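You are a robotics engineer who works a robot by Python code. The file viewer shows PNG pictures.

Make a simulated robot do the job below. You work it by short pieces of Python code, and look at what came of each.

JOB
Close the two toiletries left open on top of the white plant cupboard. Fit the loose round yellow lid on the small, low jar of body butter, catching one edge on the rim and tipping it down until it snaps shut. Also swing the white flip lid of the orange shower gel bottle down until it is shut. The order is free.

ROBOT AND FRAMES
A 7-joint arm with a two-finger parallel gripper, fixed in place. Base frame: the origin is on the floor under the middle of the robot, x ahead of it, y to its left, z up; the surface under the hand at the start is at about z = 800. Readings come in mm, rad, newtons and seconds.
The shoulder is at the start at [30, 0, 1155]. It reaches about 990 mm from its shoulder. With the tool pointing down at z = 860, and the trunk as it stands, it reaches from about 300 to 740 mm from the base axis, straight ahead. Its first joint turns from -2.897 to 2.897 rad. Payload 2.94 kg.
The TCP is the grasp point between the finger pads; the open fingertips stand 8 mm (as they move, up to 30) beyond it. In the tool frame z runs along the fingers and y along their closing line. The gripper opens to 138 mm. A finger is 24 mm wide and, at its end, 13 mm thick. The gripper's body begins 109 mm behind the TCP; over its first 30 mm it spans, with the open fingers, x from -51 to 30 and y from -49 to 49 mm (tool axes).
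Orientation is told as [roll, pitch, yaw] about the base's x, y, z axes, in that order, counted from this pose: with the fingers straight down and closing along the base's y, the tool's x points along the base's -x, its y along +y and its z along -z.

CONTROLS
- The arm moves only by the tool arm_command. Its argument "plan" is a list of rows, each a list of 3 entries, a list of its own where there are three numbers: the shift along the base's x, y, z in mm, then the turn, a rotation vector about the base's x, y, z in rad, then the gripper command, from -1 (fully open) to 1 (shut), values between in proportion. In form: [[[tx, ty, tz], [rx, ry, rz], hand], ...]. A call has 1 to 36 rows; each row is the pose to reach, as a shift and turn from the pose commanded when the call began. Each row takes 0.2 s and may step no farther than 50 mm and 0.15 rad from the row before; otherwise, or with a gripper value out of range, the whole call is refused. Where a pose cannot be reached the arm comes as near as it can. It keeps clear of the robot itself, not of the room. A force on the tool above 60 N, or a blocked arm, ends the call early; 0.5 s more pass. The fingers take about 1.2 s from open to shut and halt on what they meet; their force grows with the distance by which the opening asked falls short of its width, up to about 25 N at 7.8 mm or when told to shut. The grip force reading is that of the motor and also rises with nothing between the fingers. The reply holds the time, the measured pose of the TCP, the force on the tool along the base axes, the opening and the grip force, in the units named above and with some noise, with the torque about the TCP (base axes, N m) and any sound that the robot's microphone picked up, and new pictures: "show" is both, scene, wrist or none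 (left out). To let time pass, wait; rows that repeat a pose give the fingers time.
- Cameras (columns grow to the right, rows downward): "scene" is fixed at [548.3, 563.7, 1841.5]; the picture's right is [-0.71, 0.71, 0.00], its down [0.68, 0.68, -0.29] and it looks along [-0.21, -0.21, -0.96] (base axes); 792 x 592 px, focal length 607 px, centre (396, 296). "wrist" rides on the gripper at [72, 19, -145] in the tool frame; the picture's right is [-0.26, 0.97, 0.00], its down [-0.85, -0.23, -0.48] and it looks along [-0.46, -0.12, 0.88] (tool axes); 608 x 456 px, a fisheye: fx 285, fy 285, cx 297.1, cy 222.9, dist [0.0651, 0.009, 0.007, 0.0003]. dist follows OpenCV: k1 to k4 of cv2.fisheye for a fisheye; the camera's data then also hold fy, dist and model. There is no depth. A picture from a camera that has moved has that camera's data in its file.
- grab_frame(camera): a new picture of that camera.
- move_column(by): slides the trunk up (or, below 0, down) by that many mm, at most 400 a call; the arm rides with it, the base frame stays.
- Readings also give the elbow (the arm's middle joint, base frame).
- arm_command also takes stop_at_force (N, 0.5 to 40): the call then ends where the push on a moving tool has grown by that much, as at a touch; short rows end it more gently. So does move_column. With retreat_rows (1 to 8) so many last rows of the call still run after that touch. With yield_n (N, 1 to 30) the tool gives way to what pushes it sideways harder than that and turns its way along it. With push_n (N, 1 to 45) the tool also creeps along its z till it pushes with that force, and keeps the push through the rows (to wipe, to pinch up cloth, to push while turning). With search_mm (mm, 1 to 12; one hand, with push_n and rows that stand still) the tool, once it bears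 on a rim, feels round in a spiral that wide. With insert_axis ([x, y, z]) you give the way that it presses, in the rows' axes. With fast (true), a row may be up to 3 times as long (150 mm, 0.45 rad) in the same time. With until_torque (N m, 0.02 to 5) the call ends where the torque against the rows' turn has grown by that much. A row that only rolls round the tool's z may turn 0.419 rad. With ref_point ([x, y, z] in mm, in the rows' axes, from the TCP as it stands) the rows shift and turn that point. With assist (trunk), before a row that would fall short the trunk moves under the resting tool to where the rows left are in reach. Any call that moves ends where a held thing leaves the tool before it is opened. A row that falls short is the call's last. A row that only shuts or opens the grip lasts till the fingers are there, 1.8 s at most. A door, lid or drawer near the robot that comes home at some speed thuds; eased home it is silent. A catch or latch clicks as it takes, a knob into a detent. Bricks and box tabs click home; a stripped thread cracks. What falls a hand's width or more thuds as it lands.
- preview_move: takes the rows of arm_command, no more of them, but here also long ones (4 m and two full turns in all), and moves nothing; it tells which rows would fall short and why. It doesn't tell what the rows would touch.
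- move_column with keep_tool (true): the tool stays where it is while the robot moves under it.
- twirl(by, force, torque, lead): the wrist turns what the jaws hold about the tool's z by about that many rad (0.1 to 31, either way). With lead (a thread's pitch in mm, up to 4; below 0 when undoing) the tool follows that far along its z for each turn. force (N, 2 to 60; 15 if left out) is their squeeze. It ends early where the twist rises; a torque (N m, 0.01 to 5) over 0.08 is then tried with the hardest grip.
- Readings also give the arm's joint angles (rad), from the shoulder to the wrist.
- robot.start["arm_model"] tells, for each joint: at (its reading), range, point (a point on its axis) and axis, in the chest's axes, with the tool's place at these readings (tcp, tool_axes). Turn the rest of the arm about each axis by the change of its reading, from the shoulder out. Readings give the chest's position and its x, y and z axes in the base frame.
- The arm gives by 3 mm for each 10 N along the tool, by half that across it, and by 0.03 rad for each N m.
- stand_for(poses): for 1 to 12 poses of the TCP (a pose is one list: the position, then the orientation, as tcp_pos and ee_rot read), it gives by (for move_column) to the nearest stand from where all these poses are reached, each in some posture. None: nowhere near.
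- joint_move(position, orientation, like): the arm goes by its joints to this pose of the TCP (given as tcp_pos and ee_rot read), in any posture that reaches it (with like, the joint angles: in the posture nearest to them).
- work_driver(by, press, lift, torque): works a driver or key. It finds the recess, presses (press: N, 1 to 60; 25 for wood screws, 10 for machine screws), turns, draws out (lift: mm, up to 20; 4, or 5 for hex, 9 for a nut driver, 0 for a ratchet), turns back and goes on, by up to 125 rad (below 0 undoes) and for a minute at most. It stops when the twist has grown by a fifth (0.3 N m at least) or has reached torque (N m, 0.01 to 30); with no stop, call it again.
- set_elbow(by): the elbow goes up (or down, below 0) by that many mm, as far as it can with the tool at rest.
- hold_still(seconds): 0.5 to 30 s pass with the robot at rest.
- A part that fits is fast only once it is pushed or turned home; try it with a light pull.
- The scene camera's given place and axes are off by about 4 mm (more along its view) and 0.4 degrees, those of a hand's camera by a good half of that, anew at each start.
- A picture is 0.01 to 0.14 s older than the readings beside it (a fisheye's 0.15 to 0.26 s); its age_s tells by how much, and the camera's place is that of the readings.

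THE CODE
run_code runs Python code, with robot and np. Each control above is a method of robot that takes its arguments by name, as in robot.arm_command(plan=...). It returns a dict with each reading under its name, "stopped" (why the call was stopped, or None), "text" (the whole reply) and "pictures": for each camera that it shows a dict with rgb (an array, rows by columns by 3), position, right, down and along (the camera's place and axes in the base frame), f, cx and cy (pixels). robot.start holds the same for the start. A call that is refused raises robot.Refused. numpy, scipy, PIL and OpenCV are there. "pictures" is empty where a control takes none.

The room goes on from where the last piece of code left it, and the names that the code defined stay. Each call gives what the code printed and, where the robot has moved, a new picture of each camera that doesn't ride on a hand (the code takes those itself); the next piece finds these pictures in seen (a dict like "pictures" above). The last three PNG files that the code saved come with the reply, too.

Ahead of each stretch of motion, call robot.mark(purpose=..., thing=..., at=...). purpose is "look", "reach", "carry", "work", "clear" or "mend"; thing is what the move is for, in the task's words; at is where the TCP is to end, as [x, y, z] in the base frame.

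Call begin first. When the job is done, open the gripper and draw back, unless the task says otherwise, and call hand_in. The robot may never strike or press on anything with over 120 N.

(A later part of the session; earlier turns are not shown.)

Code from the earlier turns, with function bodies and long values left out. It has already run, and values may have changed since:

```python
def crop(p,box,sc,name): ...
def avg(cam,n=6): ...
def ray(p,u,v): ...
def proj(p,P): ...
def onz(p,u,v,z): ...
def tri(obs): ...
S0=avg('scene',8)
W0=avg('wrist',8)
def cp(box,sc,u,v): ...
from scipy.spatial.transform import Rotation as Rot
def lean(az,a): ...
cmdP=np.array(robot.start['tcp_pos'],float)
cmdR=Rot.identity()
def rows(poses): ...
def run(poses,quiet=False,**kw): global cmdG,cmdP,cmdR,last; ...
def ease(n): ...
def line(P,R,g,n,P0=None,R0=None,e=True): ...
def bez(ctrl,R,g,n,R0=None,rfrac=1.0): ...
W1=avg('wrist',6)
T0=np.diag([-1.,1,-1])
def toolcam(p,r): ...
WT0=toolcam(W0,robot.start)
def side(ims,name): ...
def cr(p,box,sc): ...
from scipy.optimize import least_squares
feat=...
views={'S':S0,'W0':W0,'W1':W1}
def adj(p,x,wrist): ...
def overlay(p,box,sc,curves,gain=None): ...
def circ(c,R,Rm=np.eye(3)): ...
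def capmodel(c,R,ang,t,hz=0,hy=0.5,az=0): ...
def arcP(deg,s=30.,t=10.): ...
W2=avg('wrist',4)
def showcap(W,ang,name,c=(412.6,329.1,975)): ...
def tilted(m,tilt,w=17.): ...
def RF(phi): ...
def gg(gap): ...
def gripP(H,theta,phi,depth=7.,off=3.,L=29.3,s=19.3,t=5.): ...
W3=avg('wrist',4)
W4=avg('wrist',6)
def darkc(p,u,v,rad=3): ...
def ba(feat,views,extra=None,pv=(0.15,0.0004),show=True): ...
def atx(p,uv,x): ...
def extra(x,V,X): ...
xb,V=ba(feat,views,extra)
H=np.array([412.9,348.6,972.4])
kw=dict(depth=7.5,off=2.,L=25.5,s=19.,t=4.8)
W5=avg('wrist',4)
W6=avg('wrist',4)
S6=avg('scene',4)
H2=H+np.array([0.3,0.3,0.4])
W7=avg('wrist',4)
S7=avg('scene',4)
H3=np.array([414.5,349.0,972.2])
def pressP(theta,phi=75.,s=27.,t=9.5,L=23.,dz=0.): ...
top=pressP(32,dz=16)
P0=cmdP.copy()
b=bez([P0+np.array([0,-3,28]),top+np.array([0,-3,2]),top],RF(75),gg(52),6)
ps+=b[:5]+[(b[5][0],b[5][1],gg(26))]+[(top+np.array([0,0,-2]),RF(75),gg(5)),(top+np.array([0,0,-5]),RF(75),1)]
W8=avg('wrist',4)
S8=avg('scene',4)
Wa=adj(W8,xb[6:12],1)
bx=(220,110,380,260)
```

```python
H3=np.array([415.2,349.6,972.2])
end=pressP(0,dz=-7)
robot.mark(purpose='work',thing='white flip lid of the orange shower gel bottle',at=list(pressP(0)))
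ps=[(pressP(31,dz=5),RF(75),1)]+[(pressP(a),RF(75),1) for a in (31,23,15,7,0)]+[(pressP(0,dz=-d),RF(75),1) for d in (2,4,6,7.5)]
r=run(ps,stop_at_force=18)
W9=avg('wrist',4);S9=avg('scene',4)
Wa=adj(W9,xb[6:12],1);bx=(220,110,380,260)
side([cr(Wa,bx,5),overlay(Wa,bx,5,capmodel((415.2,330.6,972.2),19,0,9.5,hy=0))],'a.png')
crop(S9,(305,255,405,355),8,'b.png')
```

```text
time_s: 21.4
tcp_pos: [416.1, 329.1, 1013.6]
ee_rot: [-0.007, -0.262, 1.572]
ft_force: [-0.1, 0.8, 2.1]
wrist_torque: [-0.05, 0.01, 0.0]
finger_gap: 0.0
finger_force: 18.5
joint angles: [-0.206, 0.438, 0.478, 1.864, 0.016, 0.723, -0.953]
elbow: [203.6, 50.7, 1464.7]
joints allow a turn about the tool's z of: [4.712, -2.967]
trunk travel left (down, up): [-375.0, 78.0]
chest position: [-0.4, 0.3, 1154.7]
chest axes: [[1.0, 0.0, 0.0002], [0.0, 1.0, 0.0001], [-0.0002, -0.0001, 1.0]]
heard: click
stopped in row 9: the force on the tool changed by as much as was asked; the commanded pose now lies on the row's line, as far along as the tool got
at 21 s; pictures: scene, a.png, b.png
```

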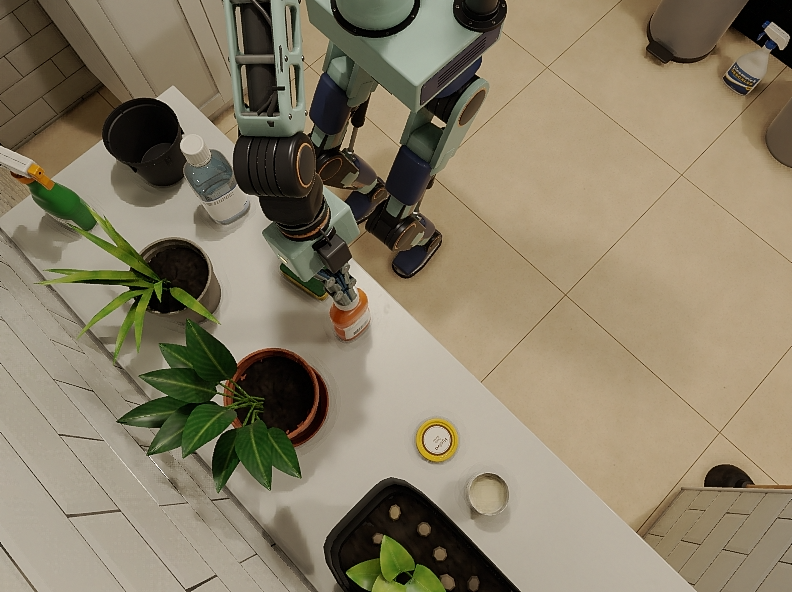

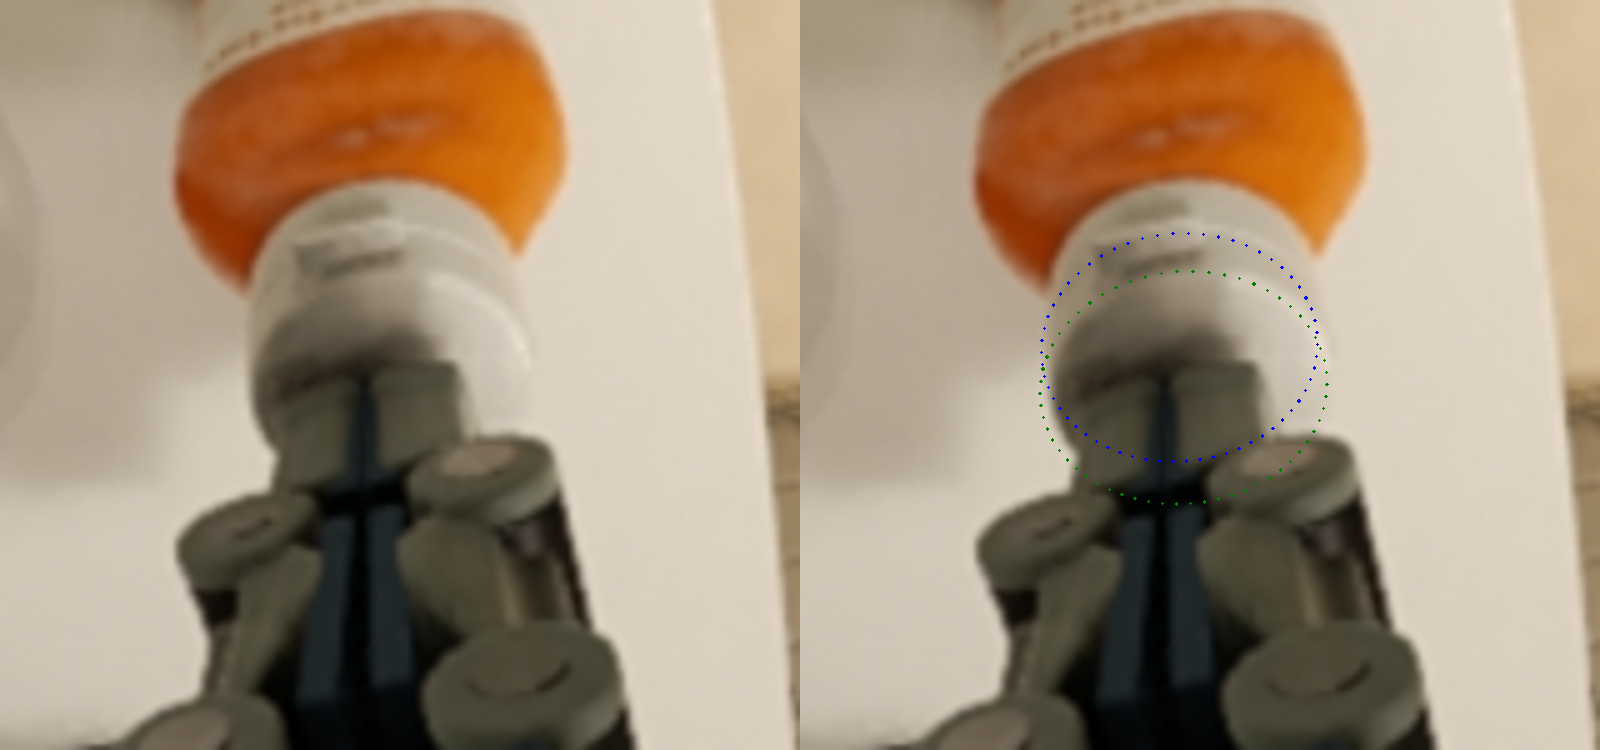

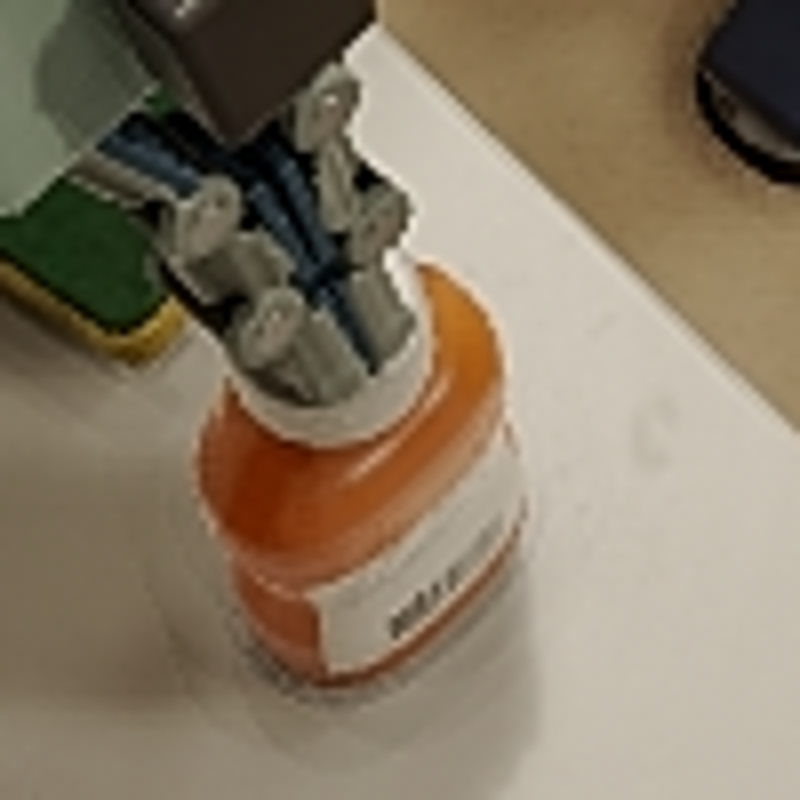

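```python
AZ=np.radians(57.);AL=np.radians(25.)
OUT=np.array([np.cos(AZ),np.sin(AZ),0]);LAT=np.array([-np.sin(AZ),np.cos(AZ),0]);UP=np.array([0,0,1.])
RG=lean(AZ,AL)
preL=np.array([444.,555.,888.])
J0=np.array([459.,686.,848.])
pv=[(preL,RG,0),(np.array([451.8,567,830]),RG,0),(J0-10*OUT+70*UP,lean(AZ,AL+0.26),0),(J0-12*OUT+28*UP,lean(AZ,AL+0.26),0),(J0-5*OUT+18*UP,RG,0),(J0-5*OUT+60*UP,RG,0)]
print(robot.preview_move(plan=rows(pv))['text'])
robot.mark(purpose='clear',thing='white flip lid of the orange shower gel bottle',at=[416,331,1035])
r=run([(cmdP+np.array([0,0,7]),cmdR,1),(cmdP+np.array([0,2,21]),cmdR,1)],quiet=True)
W10=avg('wrist',4)
robot.mark(purpose='reach',thing='loose round yellow lid',at=list(preL))
ps=bez([(417,380,1075),(428,530,1020),preL],RG,gg(96),13)
ps=[(P,R,1+(gg(96)-1)*min(1,max(0,i-1)/8)) for i,(P,R,g) in enumerate(ps)]
r=run(ps); r11=r
W11=avg('wrist',6);S11=avg('scene',6)
crop(W11,(0,0,608,456),2,'a.png')
side([cr(S11,(315,265,395,355),7),cr(W10,(240,110,350,220),6)],'b.png')
```

```text
every row is in reach
time_s: 25.3
tcp_pos: [445.2, 552.8, 887.1]
ee_rot: [0.004, -0.433, 0.994]
ft_force: [0.3, -0.1, -0.3]
wrist_torque: [0.04, 0.01, -0.03]
finger_gap: 96.1
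finger_force: 0.1
joint angles: [-0.84, 0.897, 0.112, 1.452, -0.112, 0.368, -0.007]
elbow: [229.5, 231.0, 1350.7]
joints allow a turn about the tool's z of: [3.84, -3.665]
trunk travel left (down, up): [-375.0, 78.0]
chest position: [-0.1, 0.2, 1154.8]
chest axes: [[1.0, 0.0, -0.0001], [0.0, 1.0, 0.0002], [0.0001, -0.0002, 1.0]]
at 25 s; pictures: scene, a.png, b.png
```

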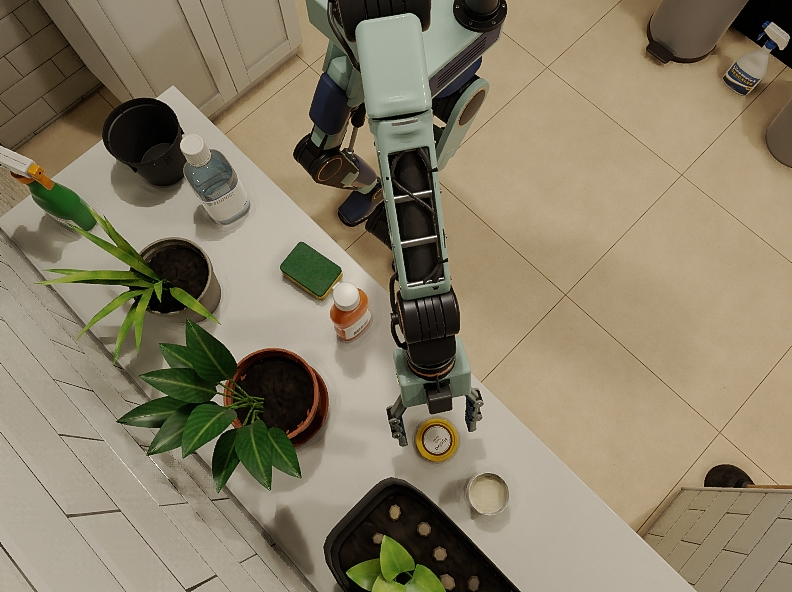

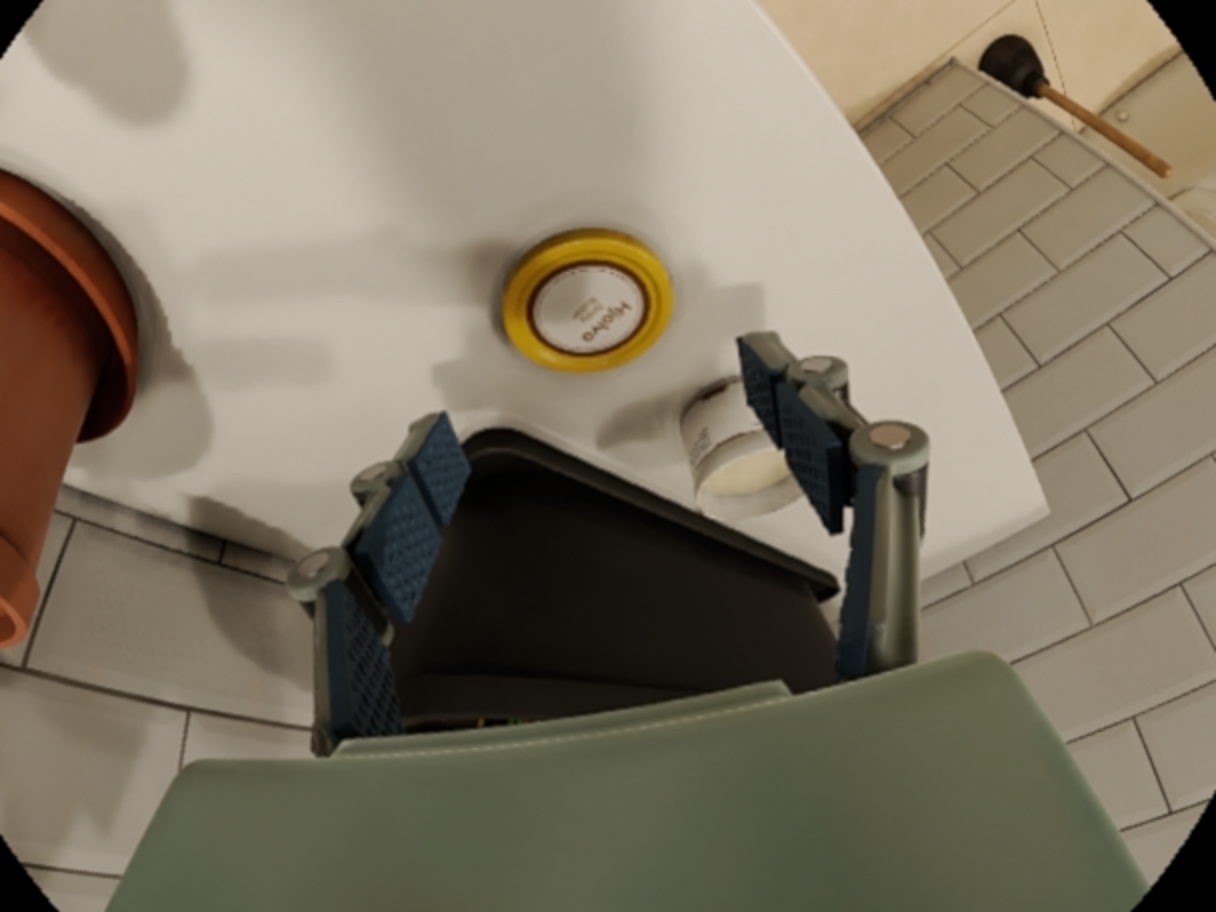

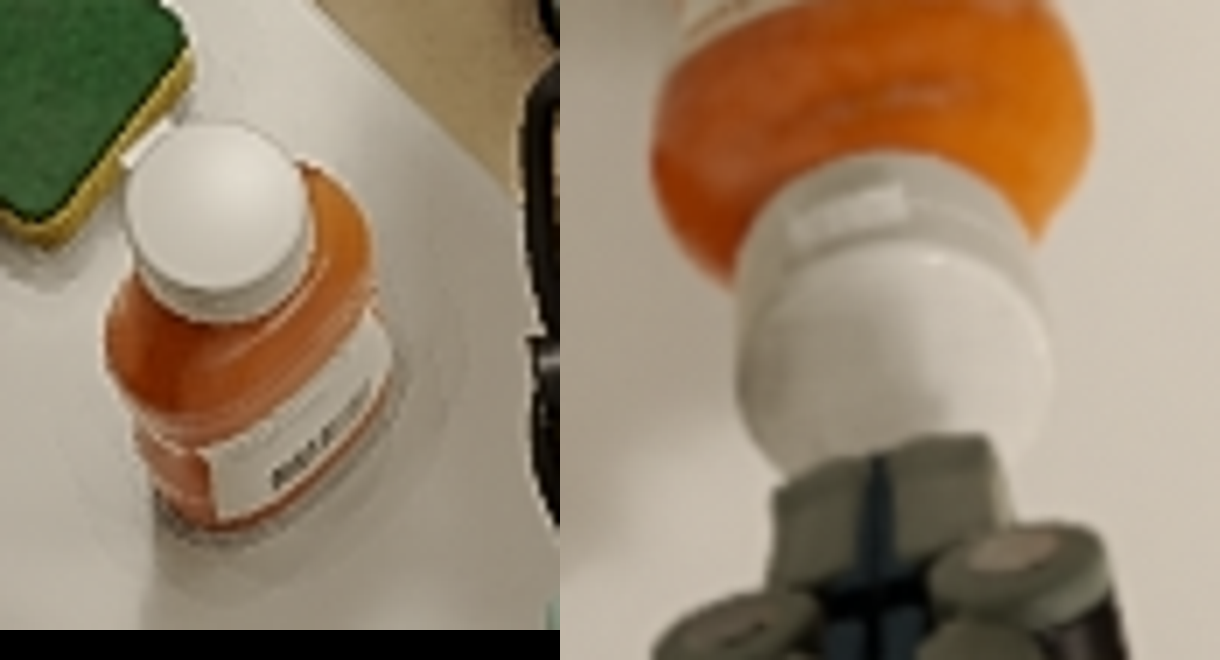

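```python
from scipy.ndimage import map_coordinates, gaussian_filter1d
def samp(p,uv,ch):
    img=ch(p['rgb'].astype(float)); return map_coordinates(img,[uv[:,1],uv[:,0]],order=3)
def ringpts(p,c,R,ch,mode,w=4.,n=48,mask=None):
    out=[]
    for a in np.linspace(0,2*np.pi,n,endpoint=False):
        rs=np.linspace(R-w,R+w,81); P=np.array(c)+np.c_[rs*np.cos(a),rs*np.sin(a),0*rs]; uv=proj(p,P)
        if mask is not None and not mask(uv): continue
        v=samp(p,uv,ch)
        if mode=='min': i=np.argmin(v)
        elif mode=='max': i=np.argmax(v)
        elif mode=='fall': i=np.argmin(np.gradient(gaussian_filter1d(v,2)))
        elif mode=='rise': i=np.argmax(np.gradient(gaussian_filter1d(v,2)))
        if 2<i<78: out.append(uv[i])
    return np.array(out)
views.update(W6=W6,W11=W11,W7=W7)
VA={k:adj(p,xb[:6] if k[0]=='S' else xb[6:12],0) for k,p in views.items()}
gch=lambda a:a[...,1]
ring={}
for k in ('S','W0','W1','W11','W6','W4'):
    mk_=None
    if k=='W6': mk_=lambda uv:uv[:,1].max()<335
    if k=='W4': mk_=lambda uv:uv[:,1].max()<347
    ring[k]=ringpts(VA[k],(454.5,571.1,805),23.5,gch,'min',w=4.5,mask=mk_)
    P=np.array([onz(VA[k],*uv,805) for uv in ring[k]])
    s=least_squares(lambda x:np.hypot(P[:,0]-x[0],P[:,1]-x[1])-x[2],[454,571,23],loss='soft_l1',f_scale=.3)
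    print(k,len(P),s.x,np.std(s.fun))
crop(W11,(240,100,350,200),10,'a.png')
crop(W11,(325,170,425,270),9,'b.png')
crop(W7,(275,195,330,240),16,'c.png')
```

```text
S 48 [454.39 571.08  23.9 ] 0.14940509969805701
W0 48 [454.71 571.55  24.17] 0.15447191122859497
W1 48 [454.87 570.64  24.1 ] 0.1128636360274795
W11 48 [453.55 571.09  24.03] 0.10306108821856043
W6 17 [450.58 576.57  23.81] 2.75978964233139
W4 12 [448.14 570.86  24.1 ] 0.06222703321136671
at 25 s; pictures: a.png, b.png, c.png
```

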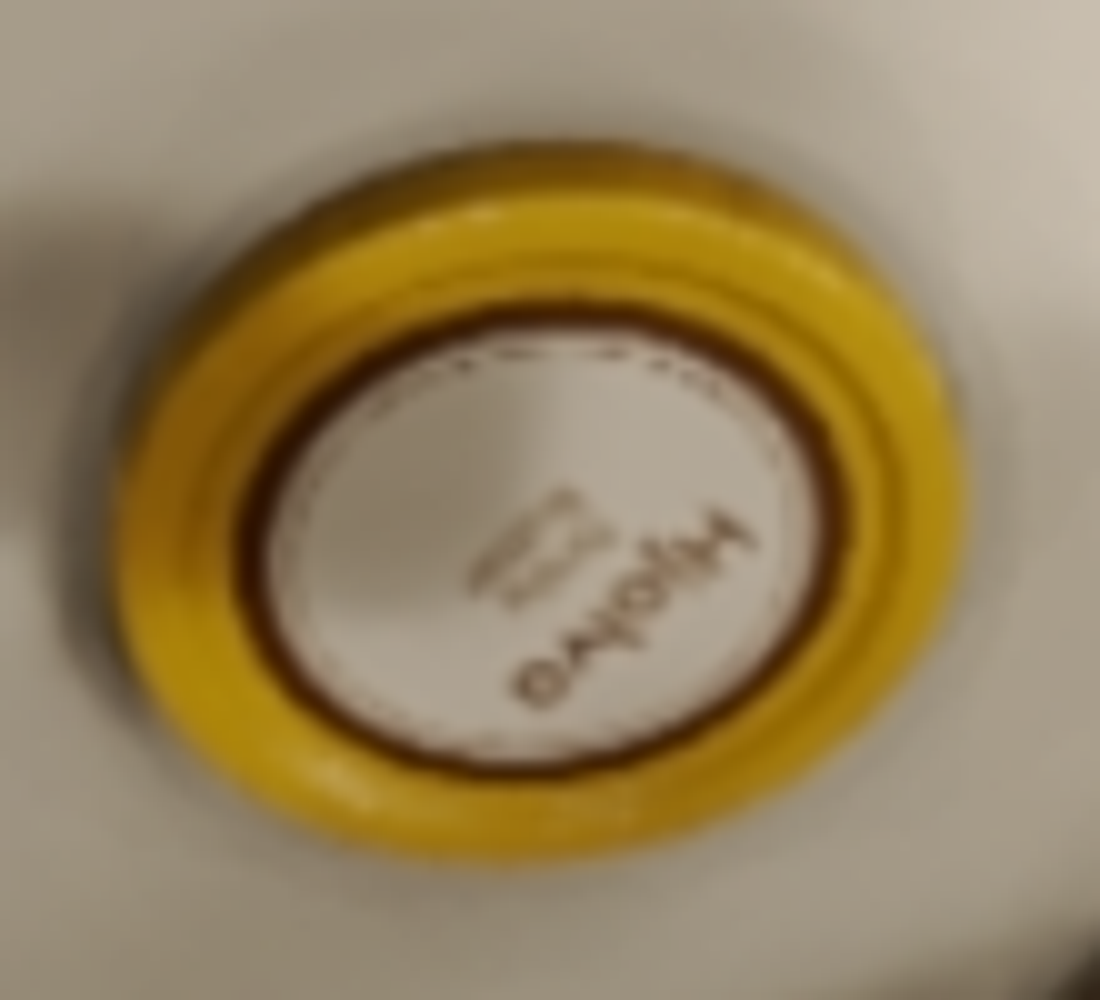

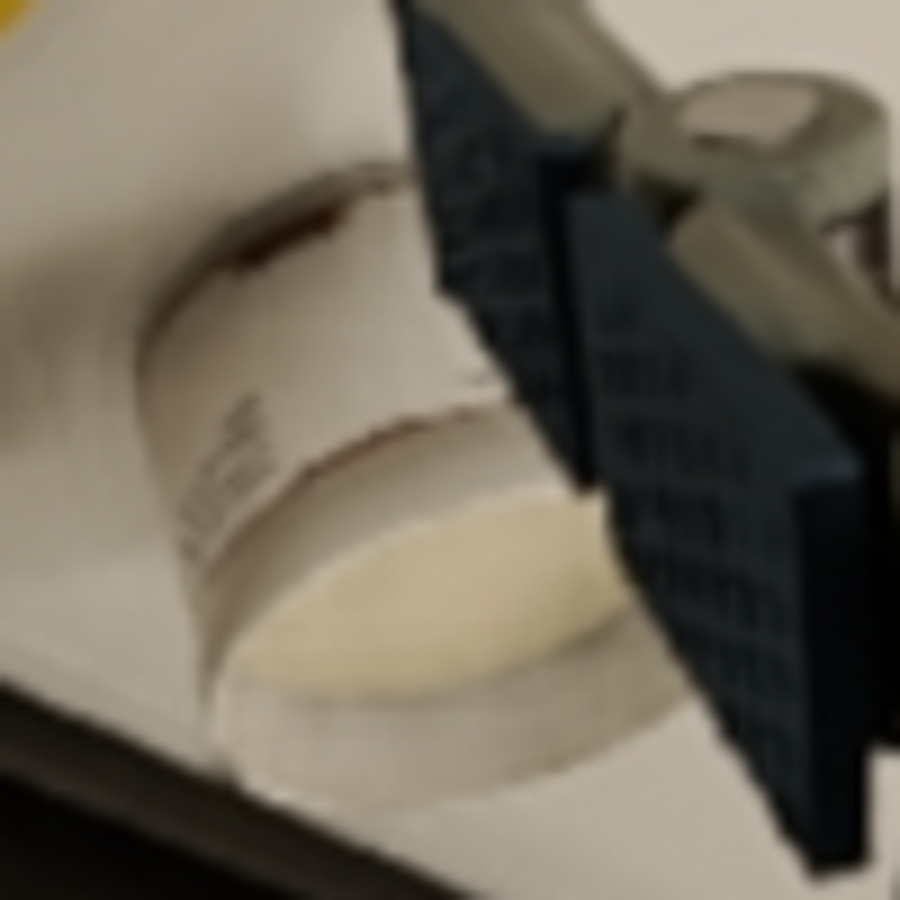

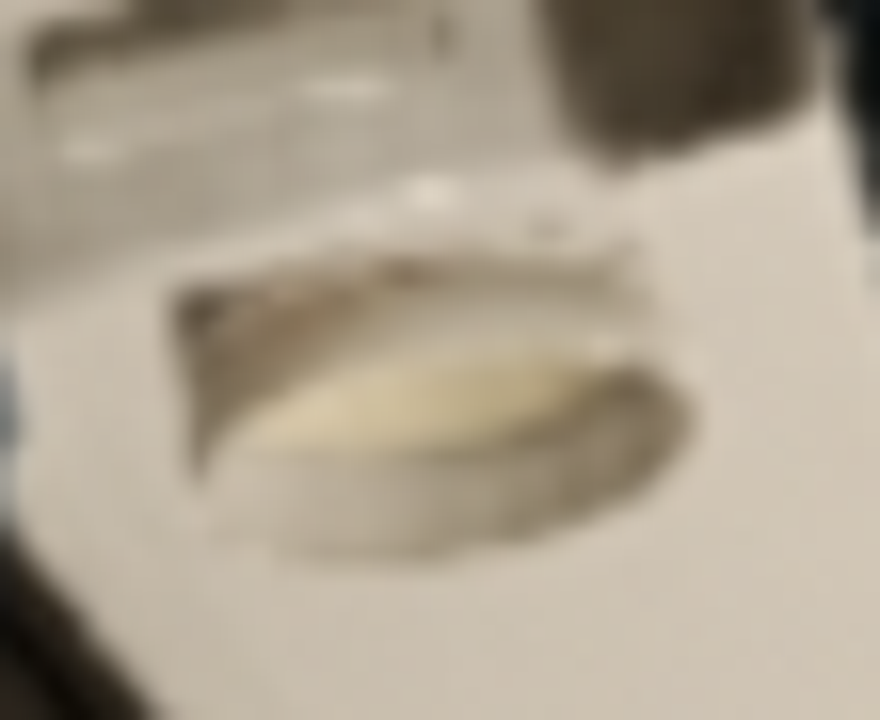

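```python
ring['W6']=ringpts(VA['W6'],(450.5,574,805),24,gch,'min',w=4,mask=lambda uv:uv[:,1].max()<335)
ring['W4']=ringpts(VA['W4'],(448.2,570.9,805),24,gch,'min',w=3,mask=lambda uv:uv[:,1].max()<351)
for k in ('W6','W4'):
    P=np.array([onz(VA[k],*uv,805) for uv in ring[k]])
    s=least_squares(lambda x:np.hypot(P[:,0]-x[0],P[:,1]-x[1])-x[2],[454,571,23],loss='soft_l1',f_scale=.3)
    print(k,len(P),s.x,np.std(s.fun))
views['W3']=W3; VA['W3']=adj(W3,xb[6:12],0)
for k,p in (('W3',W3),('W2',W2),('W8',W8),('W9',W9),('W10',W10),('W5',W5)):
    q=adj(p,xb[6:12],0); rp=ringpts(q,(453.5,571,805),24,gch,'min',w=5)
    P=np.array([onz(q,*uv,805) for uv in rp])
    s=least_squares(lambda x:np.hypot(P[:,0]-x[0],P[:,1]-x[1])-x[2],[454,571,23],loss='cauchy',f_scale=.3)
    print(k,len(P),s.x,np.std(s.fun))
jm=lambda c,R,z0=798:[(circ(c,R),'red'),(circ((c[0],c[1],z0),R-1),'blue')]
m=jm((459,685,843),33.3)
side([overlay(VA['S'],(460,465,518,523),10,m,(60,230)),overlay(VA['W1'],(458,95,520,153),10,m,(60,230))],'a.png')
side([overlay(VA['W11'],(330,180,415,265),8,m,(40,210)),overlay(VA['W7'],(278,200,326,240),14,m,(60,230))],'b.png')
crop(W6,(200,250,420,400),5,'c.png')
```

```text
W6 37 [449.69 577.91  24.31] 0.1991709818939068
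W4 24 [448.25 570.59  23.82] 0.10975374321487877
W3 48 [453.42 571.05  23.96] 0.10361147073743246
W2 48 [453.66 568.22  24.1 ] 0.10589451025138621
W8 23 [457.2  570.07  23.23] 3.0914093913783045
W9 28 [455.21 572.21  22.26] 2.1490400767037285
W10 17 [454.09 570.78  22.26] 1.7965150511119083
W5 43 [455.57 569.65  24.52] 2.6295422608952976
at 25 s; pictures: a.png, b.png, c.png
```

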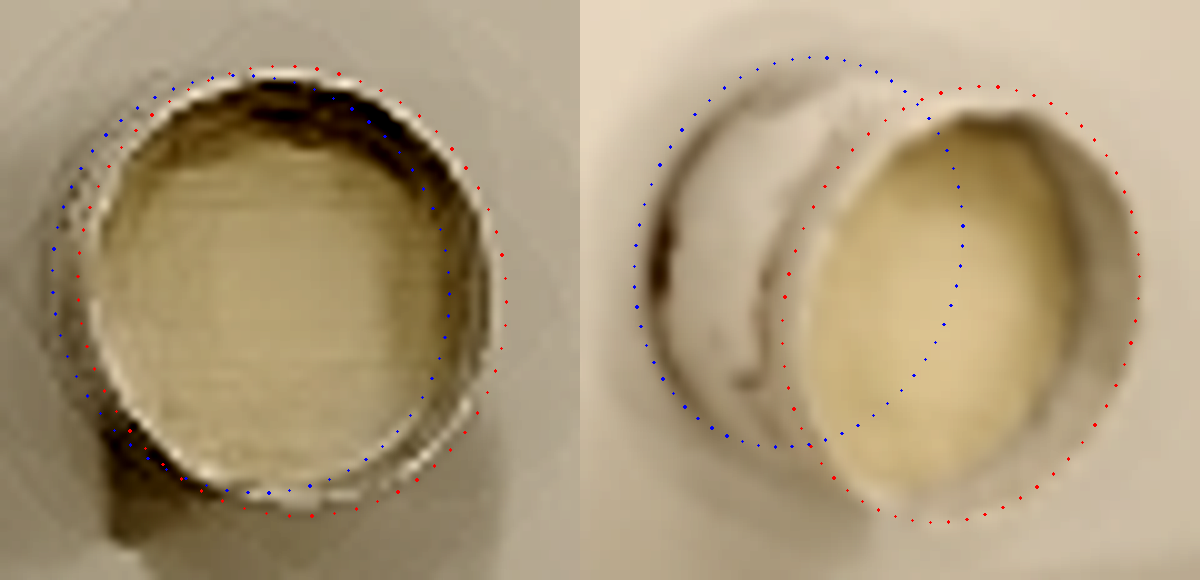

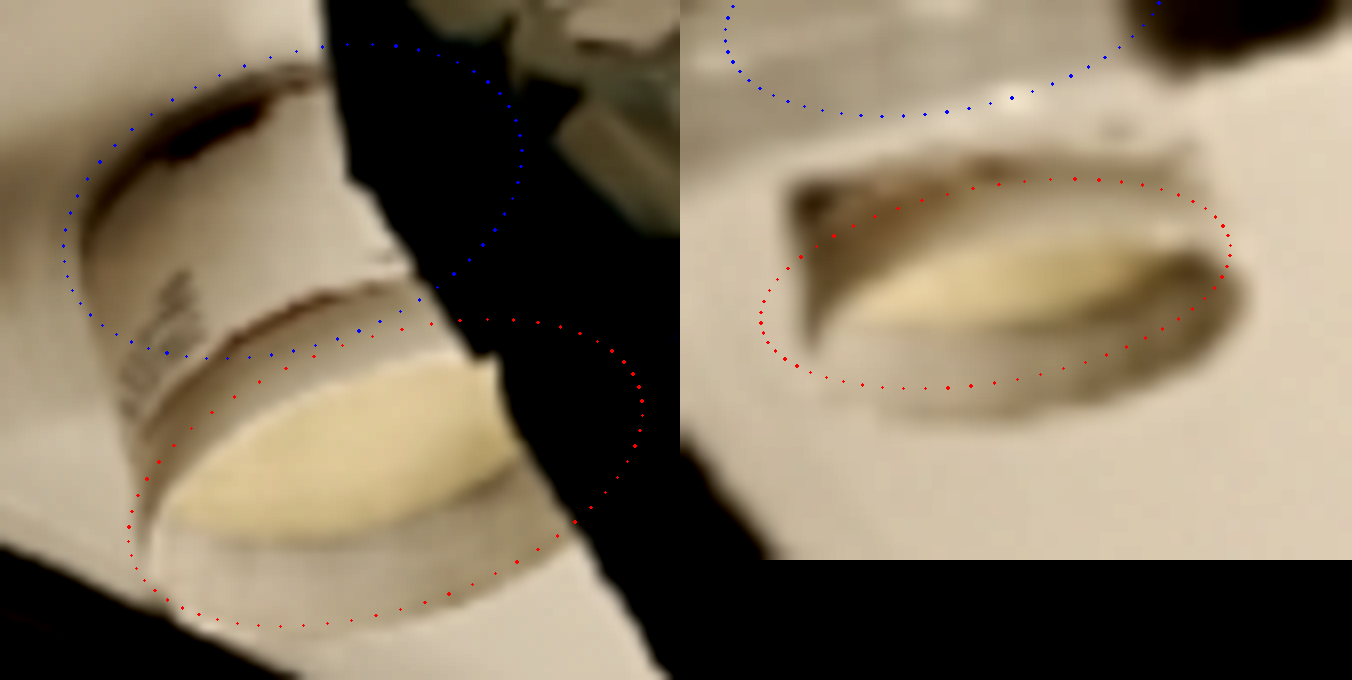

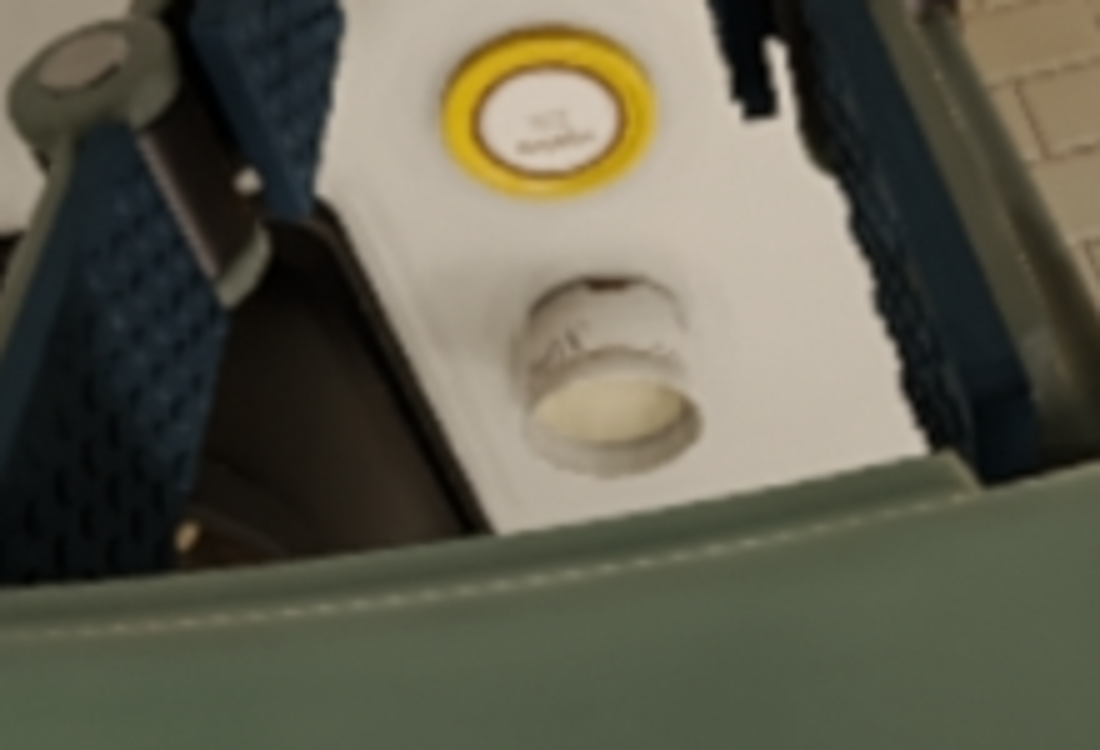

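```python
def fitring(q,c0=(453.5,571,805),R=24,w=4,mask=None):
    rp=ringpts(q,c0,R,gch,'min',w=w,mask=mask)
    P=np.array([onz(q,*uv,c0[2]) for uv in rp])
    s=least_squares(lambda x:np.hypot(P[:,0]-x[0],P[:,1]-x[1])-x[2],[c0[0],c0[1],R],loss='cauchy',f_scale=.3)
    return s.x,np.std(s.fun),rp
Wx=avg('wrist',3); print(Wx['position'],fitring(adj(Wx,xb[6:12],0))[:2])
r12=robot.hold_still(seconds=0.5); print(r12['text'])
W12=avg('wrist',6); print(W12['position'],W11['position'],fitring(adj(W12,xb[6:12],0))[:2])
print(np.abs(W12['rgb'].astype(float)-W11['rgb']).mean())
```

```text
[358.2 456.7 988.2] (array([453.55, 571.06,  24.04]), np.float64(0.10873889492382173))
time_s: 25.8
tcp_pos: [445.3, 553.2, 887.0]
ee_rot: [0.004, -0.433, 0.994]
ft_force: [0.1, -0.2, -0.3]
mean force: [0.08, -0.19, -0.21]
wrist_torque: [-0.03, -0.01, 0.01]
finger_gap: 96.1
finger_force: 0.2
joint angles: [-0.84, 0.897, 0.113, 1.45, -0.112, 0.368, -0.007]
elbow: [229.5, 231.0, 1350.7]
trunk travel left (down, up): [-375.0, 78.0]
chest position: [-0.2, 0.4, 1154.8]
chest axes: [[1.0, 0.0, 0.0], [0.0, 1.0, 0.0], [0.0, 0.0, 1.0]]
[358.2 457.  988.1] [358.2 456.7 988.2] (array([452.75, 572.66,  24.15]), np.float64(0.09674207813155124))
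7.625379924592182
at 26 s; pictures: scene
```

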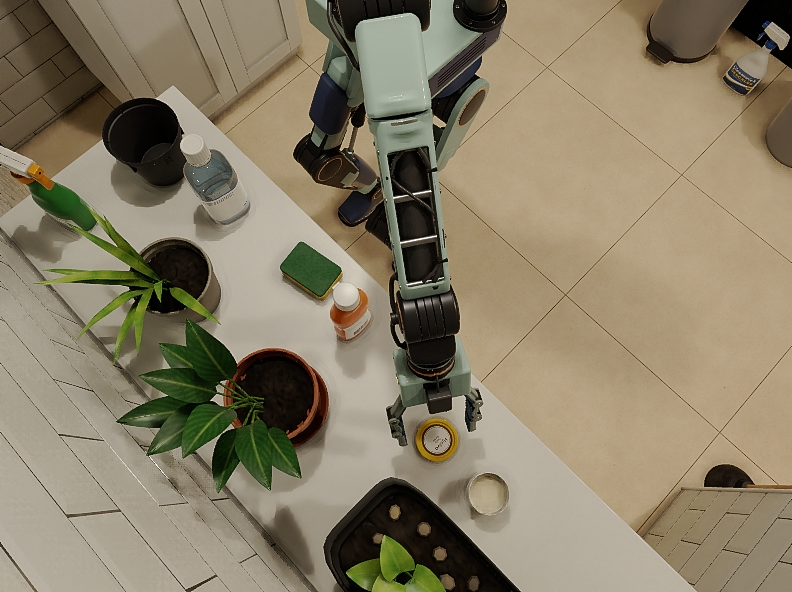

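```python
views={'S':S0,'W0':W0,'W12':W12,'W1':W1,'W3':W3,'W4':W4}
ring['W12']=fitring(adj(W12,xb[6:12],0))[2]; ring['W3']=fitring(adj(W3,xb[6:12],0))[2]
tight={'W0','W12'}
def ba2(feat,views,ring,extra=None):
    names=list(feat); X0=[tri([(views[k],*uv) for k,uv in feat[n].items()])[0] for n in names]
    wk=[k for k in views if k[0]=='W']
    def mk(x):
        return {k:adj(p,x[:6],0) if k[0]=='S' else adj(p,x[6:12]+x[12+6*wk.index(k):18+6*wk.index(k)],1) for k,p in views.items()}
    o=12+6*len(wk); e=o+3*len(names)
    # ring rays in camera axes
    rr={}
    for k in views:
        if k in ring:
            p=dict(views[k]); p['right'],p['down'],p['along']=np.eye(3); rr[k]=np.array([ray(p,*uv) for uv in ring[k]])
    def res(x):
        V=mk(x); out=[x[:3]/np.array([3,3,5]),x[3:6]/0.005,x[6:9]/1.8,x[9:12]/0.003]
        for i,k in enumerate(wk):
            pv=(0.15,0.0004) if k in tight else (1.5,0.004)
            out+= [x[12+6*i:15+6*i]/pv[0],x[15+6*i:18+6*i]/pv[1]]
        for i,n in enumerate(names):
            for k,uv in feat[n].items(): out.append((proj(V[k],x[o+3*i:o+3+3*i])[0]-uv)/(0.8 if n[:2] in('sp','le') and n!='spout' else 0.35))
        c=x[e:e+3];R=x[e+3]
        for k,d in rr.items():
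            q=V[k]; D=d@np.array([q['right'],q['down'],q['along']]); P=q['position']+D*((c[2]-q['position'][2])/D[:,2])[:,None]
            out.append((np.hypot(P[:,0]-c[0],P[:,1]-c[1])-R)/(np.linalg.norm(q['position']-c)/q['f'])/0.5)
        if extra: out+=extra(x,V,{n:x[o+3*i:o+3+3*i] for i,n in enumerate(names)})
        return np.concatenate(out)
    s=least_squares(res,np.r_[np.zeros(o),np.ravel(X0),454,571,805,24],x_scale='jac',loss='soft_l1')
    sd=np.sqrt(np.diag(np.linalg.inv(s.jac.T@s.jac)))
    print('scene',s.x[:3],s.x[3:6]*1000,'wrist',s.x[6:9],s.x[9:12]*1000,'cost',s.cost)
    for i,n in enumerate(names): print(n,s.x[o+3*i:o+3+3*i],sd[o+3*i:o+3+3*i])
    print('ring',s.x[e:],sd[e:])
    return s.x,mk(s.x),s.x[e:]
f2={k:v for k,v in feat.items() if k!='lid'}
xb,V,LC=ba2(f2,views,ring,extra)
q=V['W12']
ych=lambda a:(a[...,0]+a[...,1])/2-a[...,2]
sat=lambda a:(a[...,0]-a[...,2])/(a[...,0]+a[...,2]+1)
m=[(circ(LC[:3],LC[3]),'red'),(circ(LC[:3]+[0,0,1],35.5),'blue'),(circ(LC[:3]+[0,0,-6.5],35.5),'green')]
overlay(q,(240,100,350,200),10,m).save('a.png')
m=jm((458.5,684,847),32.3,800)
side([overlay(V['S'],(460,465,518,523),10,m,(60,230)),overlay(V['W1'],(458,95,520,153),10,m,(60,230))],'b.png')
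side([overlay(V['W12'],(330,180,415,265),8,m,(40,210)),overlay(V['W0'],(488,66,534,110),14,m,(60,230))],'c.png')
```

```text
scene [2.78 1.9  5.49] [-6.31  2.53 -4.96] wrist [-0.64 -1.64 -0.86] [ 0.53 -0.56 -1.5 ] cost 19.604752395000425
spout [410.63 330.14 977.24] [0.89 0.58 1.93]
sp1 [379.82 159.72 825.04] [1.31 1.42 3.13]
sp2 [438.37 170.79 825.03] [1.37 1.36 3.12]
sp3 [422.43 258.85 824.9 ] [1.38 1.2  3.13]
sp4 [363.16 248.41 824.92] [1.18 1.13 3.12]
p1 [577.11 598.44 921.47] [1.22 1.13 1.8 ]
p2 [563.33 643.52 921.49] [1.23 1.25 1.84]
p3 [570.71 681.27 921.57] [1.27 1.35 1.79]
p4 [589.46 713.56 921.38] [1.36 1.44 1.78]
p5 [564.85 740.29 922.43] [1.32 1.52 1.78]
leaf2 [573.76 234.02 975.37] [1.7  1.37 2.72]
ring [451.51 571.1  804.81  24.04] [0.84 1.09 1.79 0.11]
at 26 s; pictures: a.png, b.png, c.png
```

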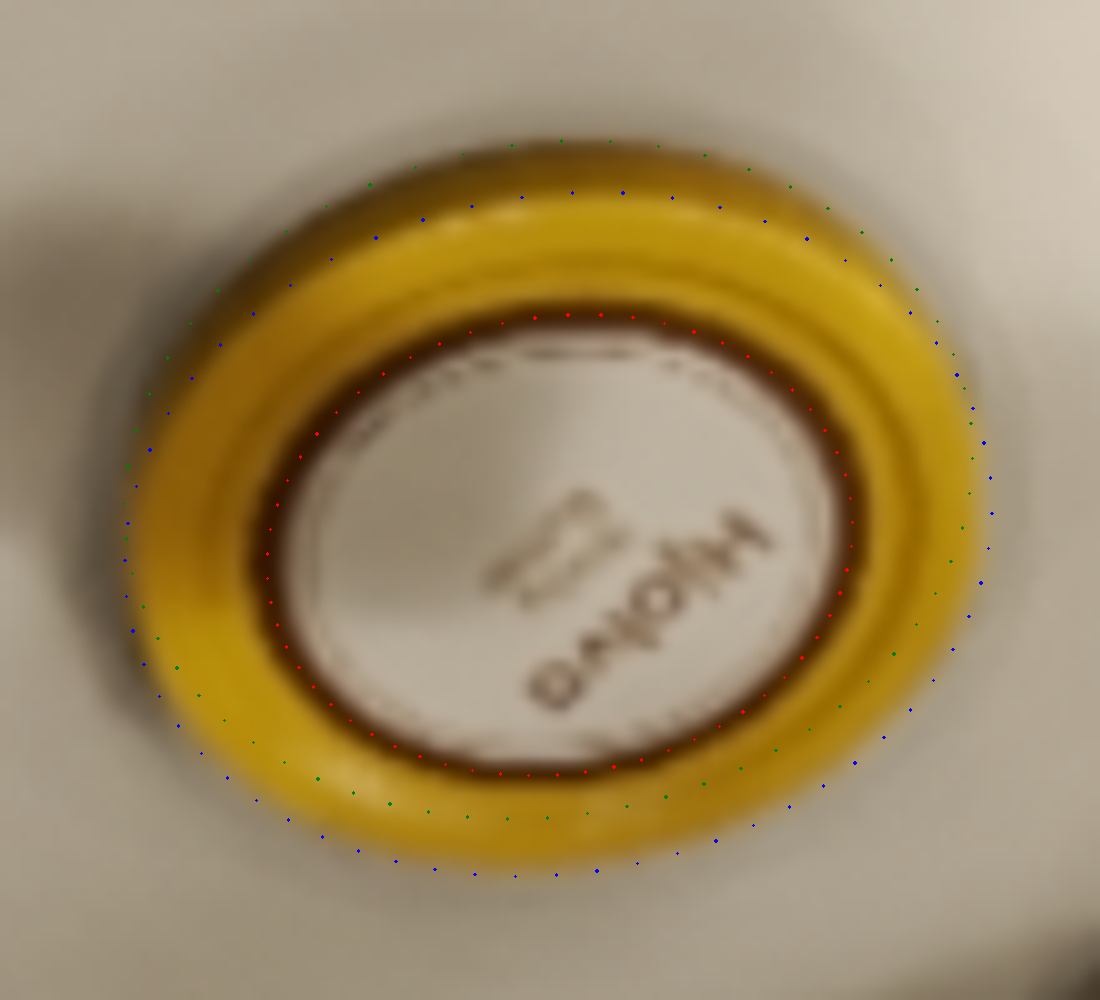

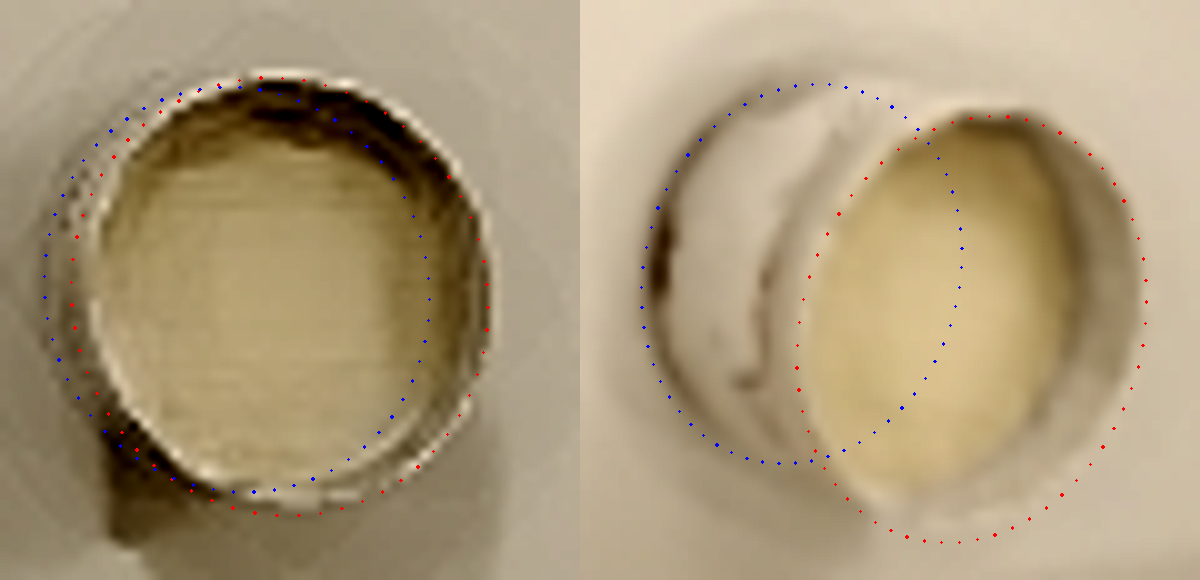

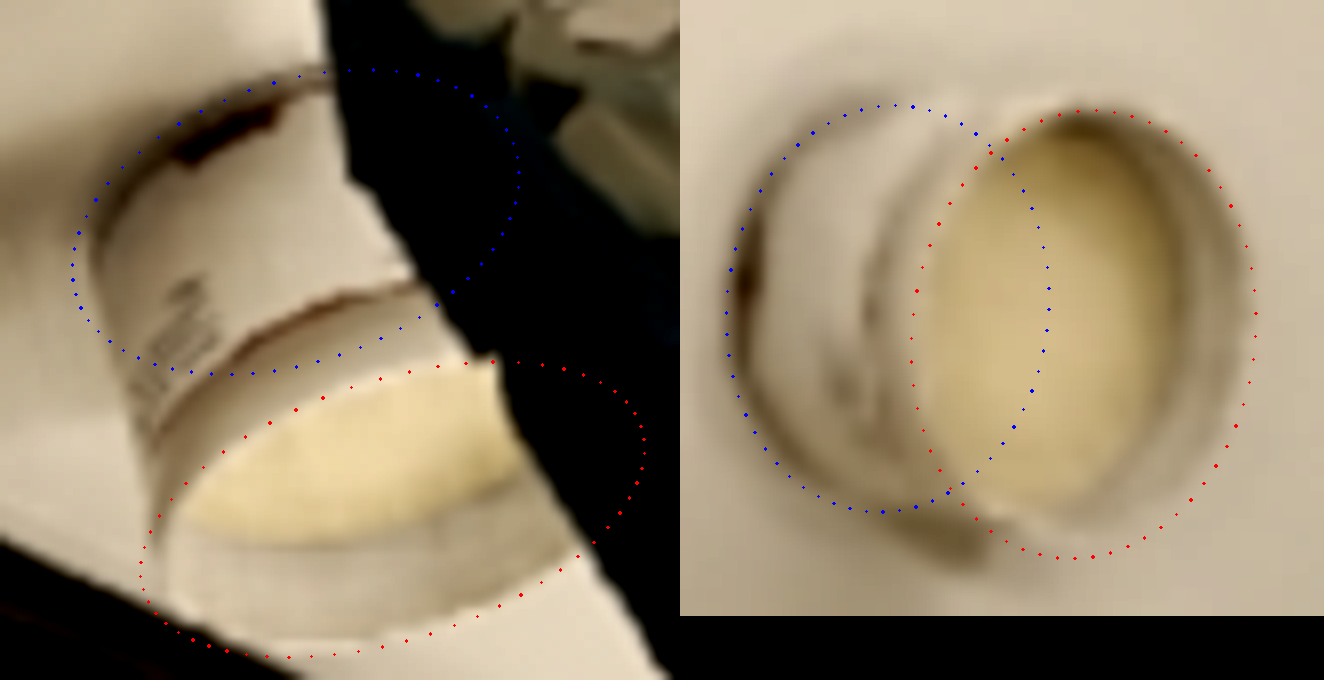

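```python
T=adj(WT0,xb[6:12],1)
for nm,a,b,gap in [('138',(376/2-.5,449/2-.5),(818/2-.5,338/2-.5),138),('96',(444/2-.5,411/2-.5),(737/2-.5,338/2-.5),96.1),('64',(491/2-.5,394/2-.5),(686/2-.5,346/2-.5),64.2),('38',cp((220,110),6,272,490),cp((220,110),6,614,402),38.4)]:
    print(nm,atx(T,a,10.7),atx(T,b,10.7), atx(T,b,10.7)[1]-atx(T,a,10.7)[1])
# fingertip outline in the scene picture for two trial lengths
def tipmodel(r,gap,L):
    Rm=Rot.from_euler('xyz',r['ee_rot']).as_matrix()@T0; P=np.array(r['tcp_pos']); out=[]
    for sgn in(-1,1):
        for x in np.linspace(-12,12,7):
            out+= [[x,sgn*gap/2,L],[x,sgn*(gap/2+13),L]]
        for y in np.linspace(0,13,5):
            out+= [[12,sgn*(gap/2+y),L],[-12,sgn*(gap/2+y),L]]
    return P+np.array(out)@Rm.T
S7a=adj(S7,xb[:6],0); r7={'tcp_pos':[414.5,327.5,1003.7],'ee_rot':[-0.011,-0.667,1.575]}
side([overlay(S7a,(315,270,385,330),11,[(tipmodel(r7,38.4,L),'red')]) for L in (25,30)],'a.png')
S12=avg('scene',6);S12a=adj(S12,xb[:6],0)
overlay(S12a,(378,385,495,465),10,[(tipmodel(r12,96.1,22),'red')]).save('b.png')
side([cr(W12,(185,195,245,270),10),cr(W12,(360,155,430,230),10)],'c.png')
```

```text
138 [ 10.7  -69.35   7.59] [10.7  70.22  8.32] 139.5640335741769
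96 [ 10.7  -49.43  24.65] [10.7  48.95 23.57] 98.37904283239928
64 [ 10.7  -33.12  28.73] [10.7  32.96 27.25] 66.07919244141219
38 [ 10.7  -19.09  28.86] [10.7  19.51 29.17] 38.599830008958925
at 26 s; pictures: a.png, b.png, c.png
```

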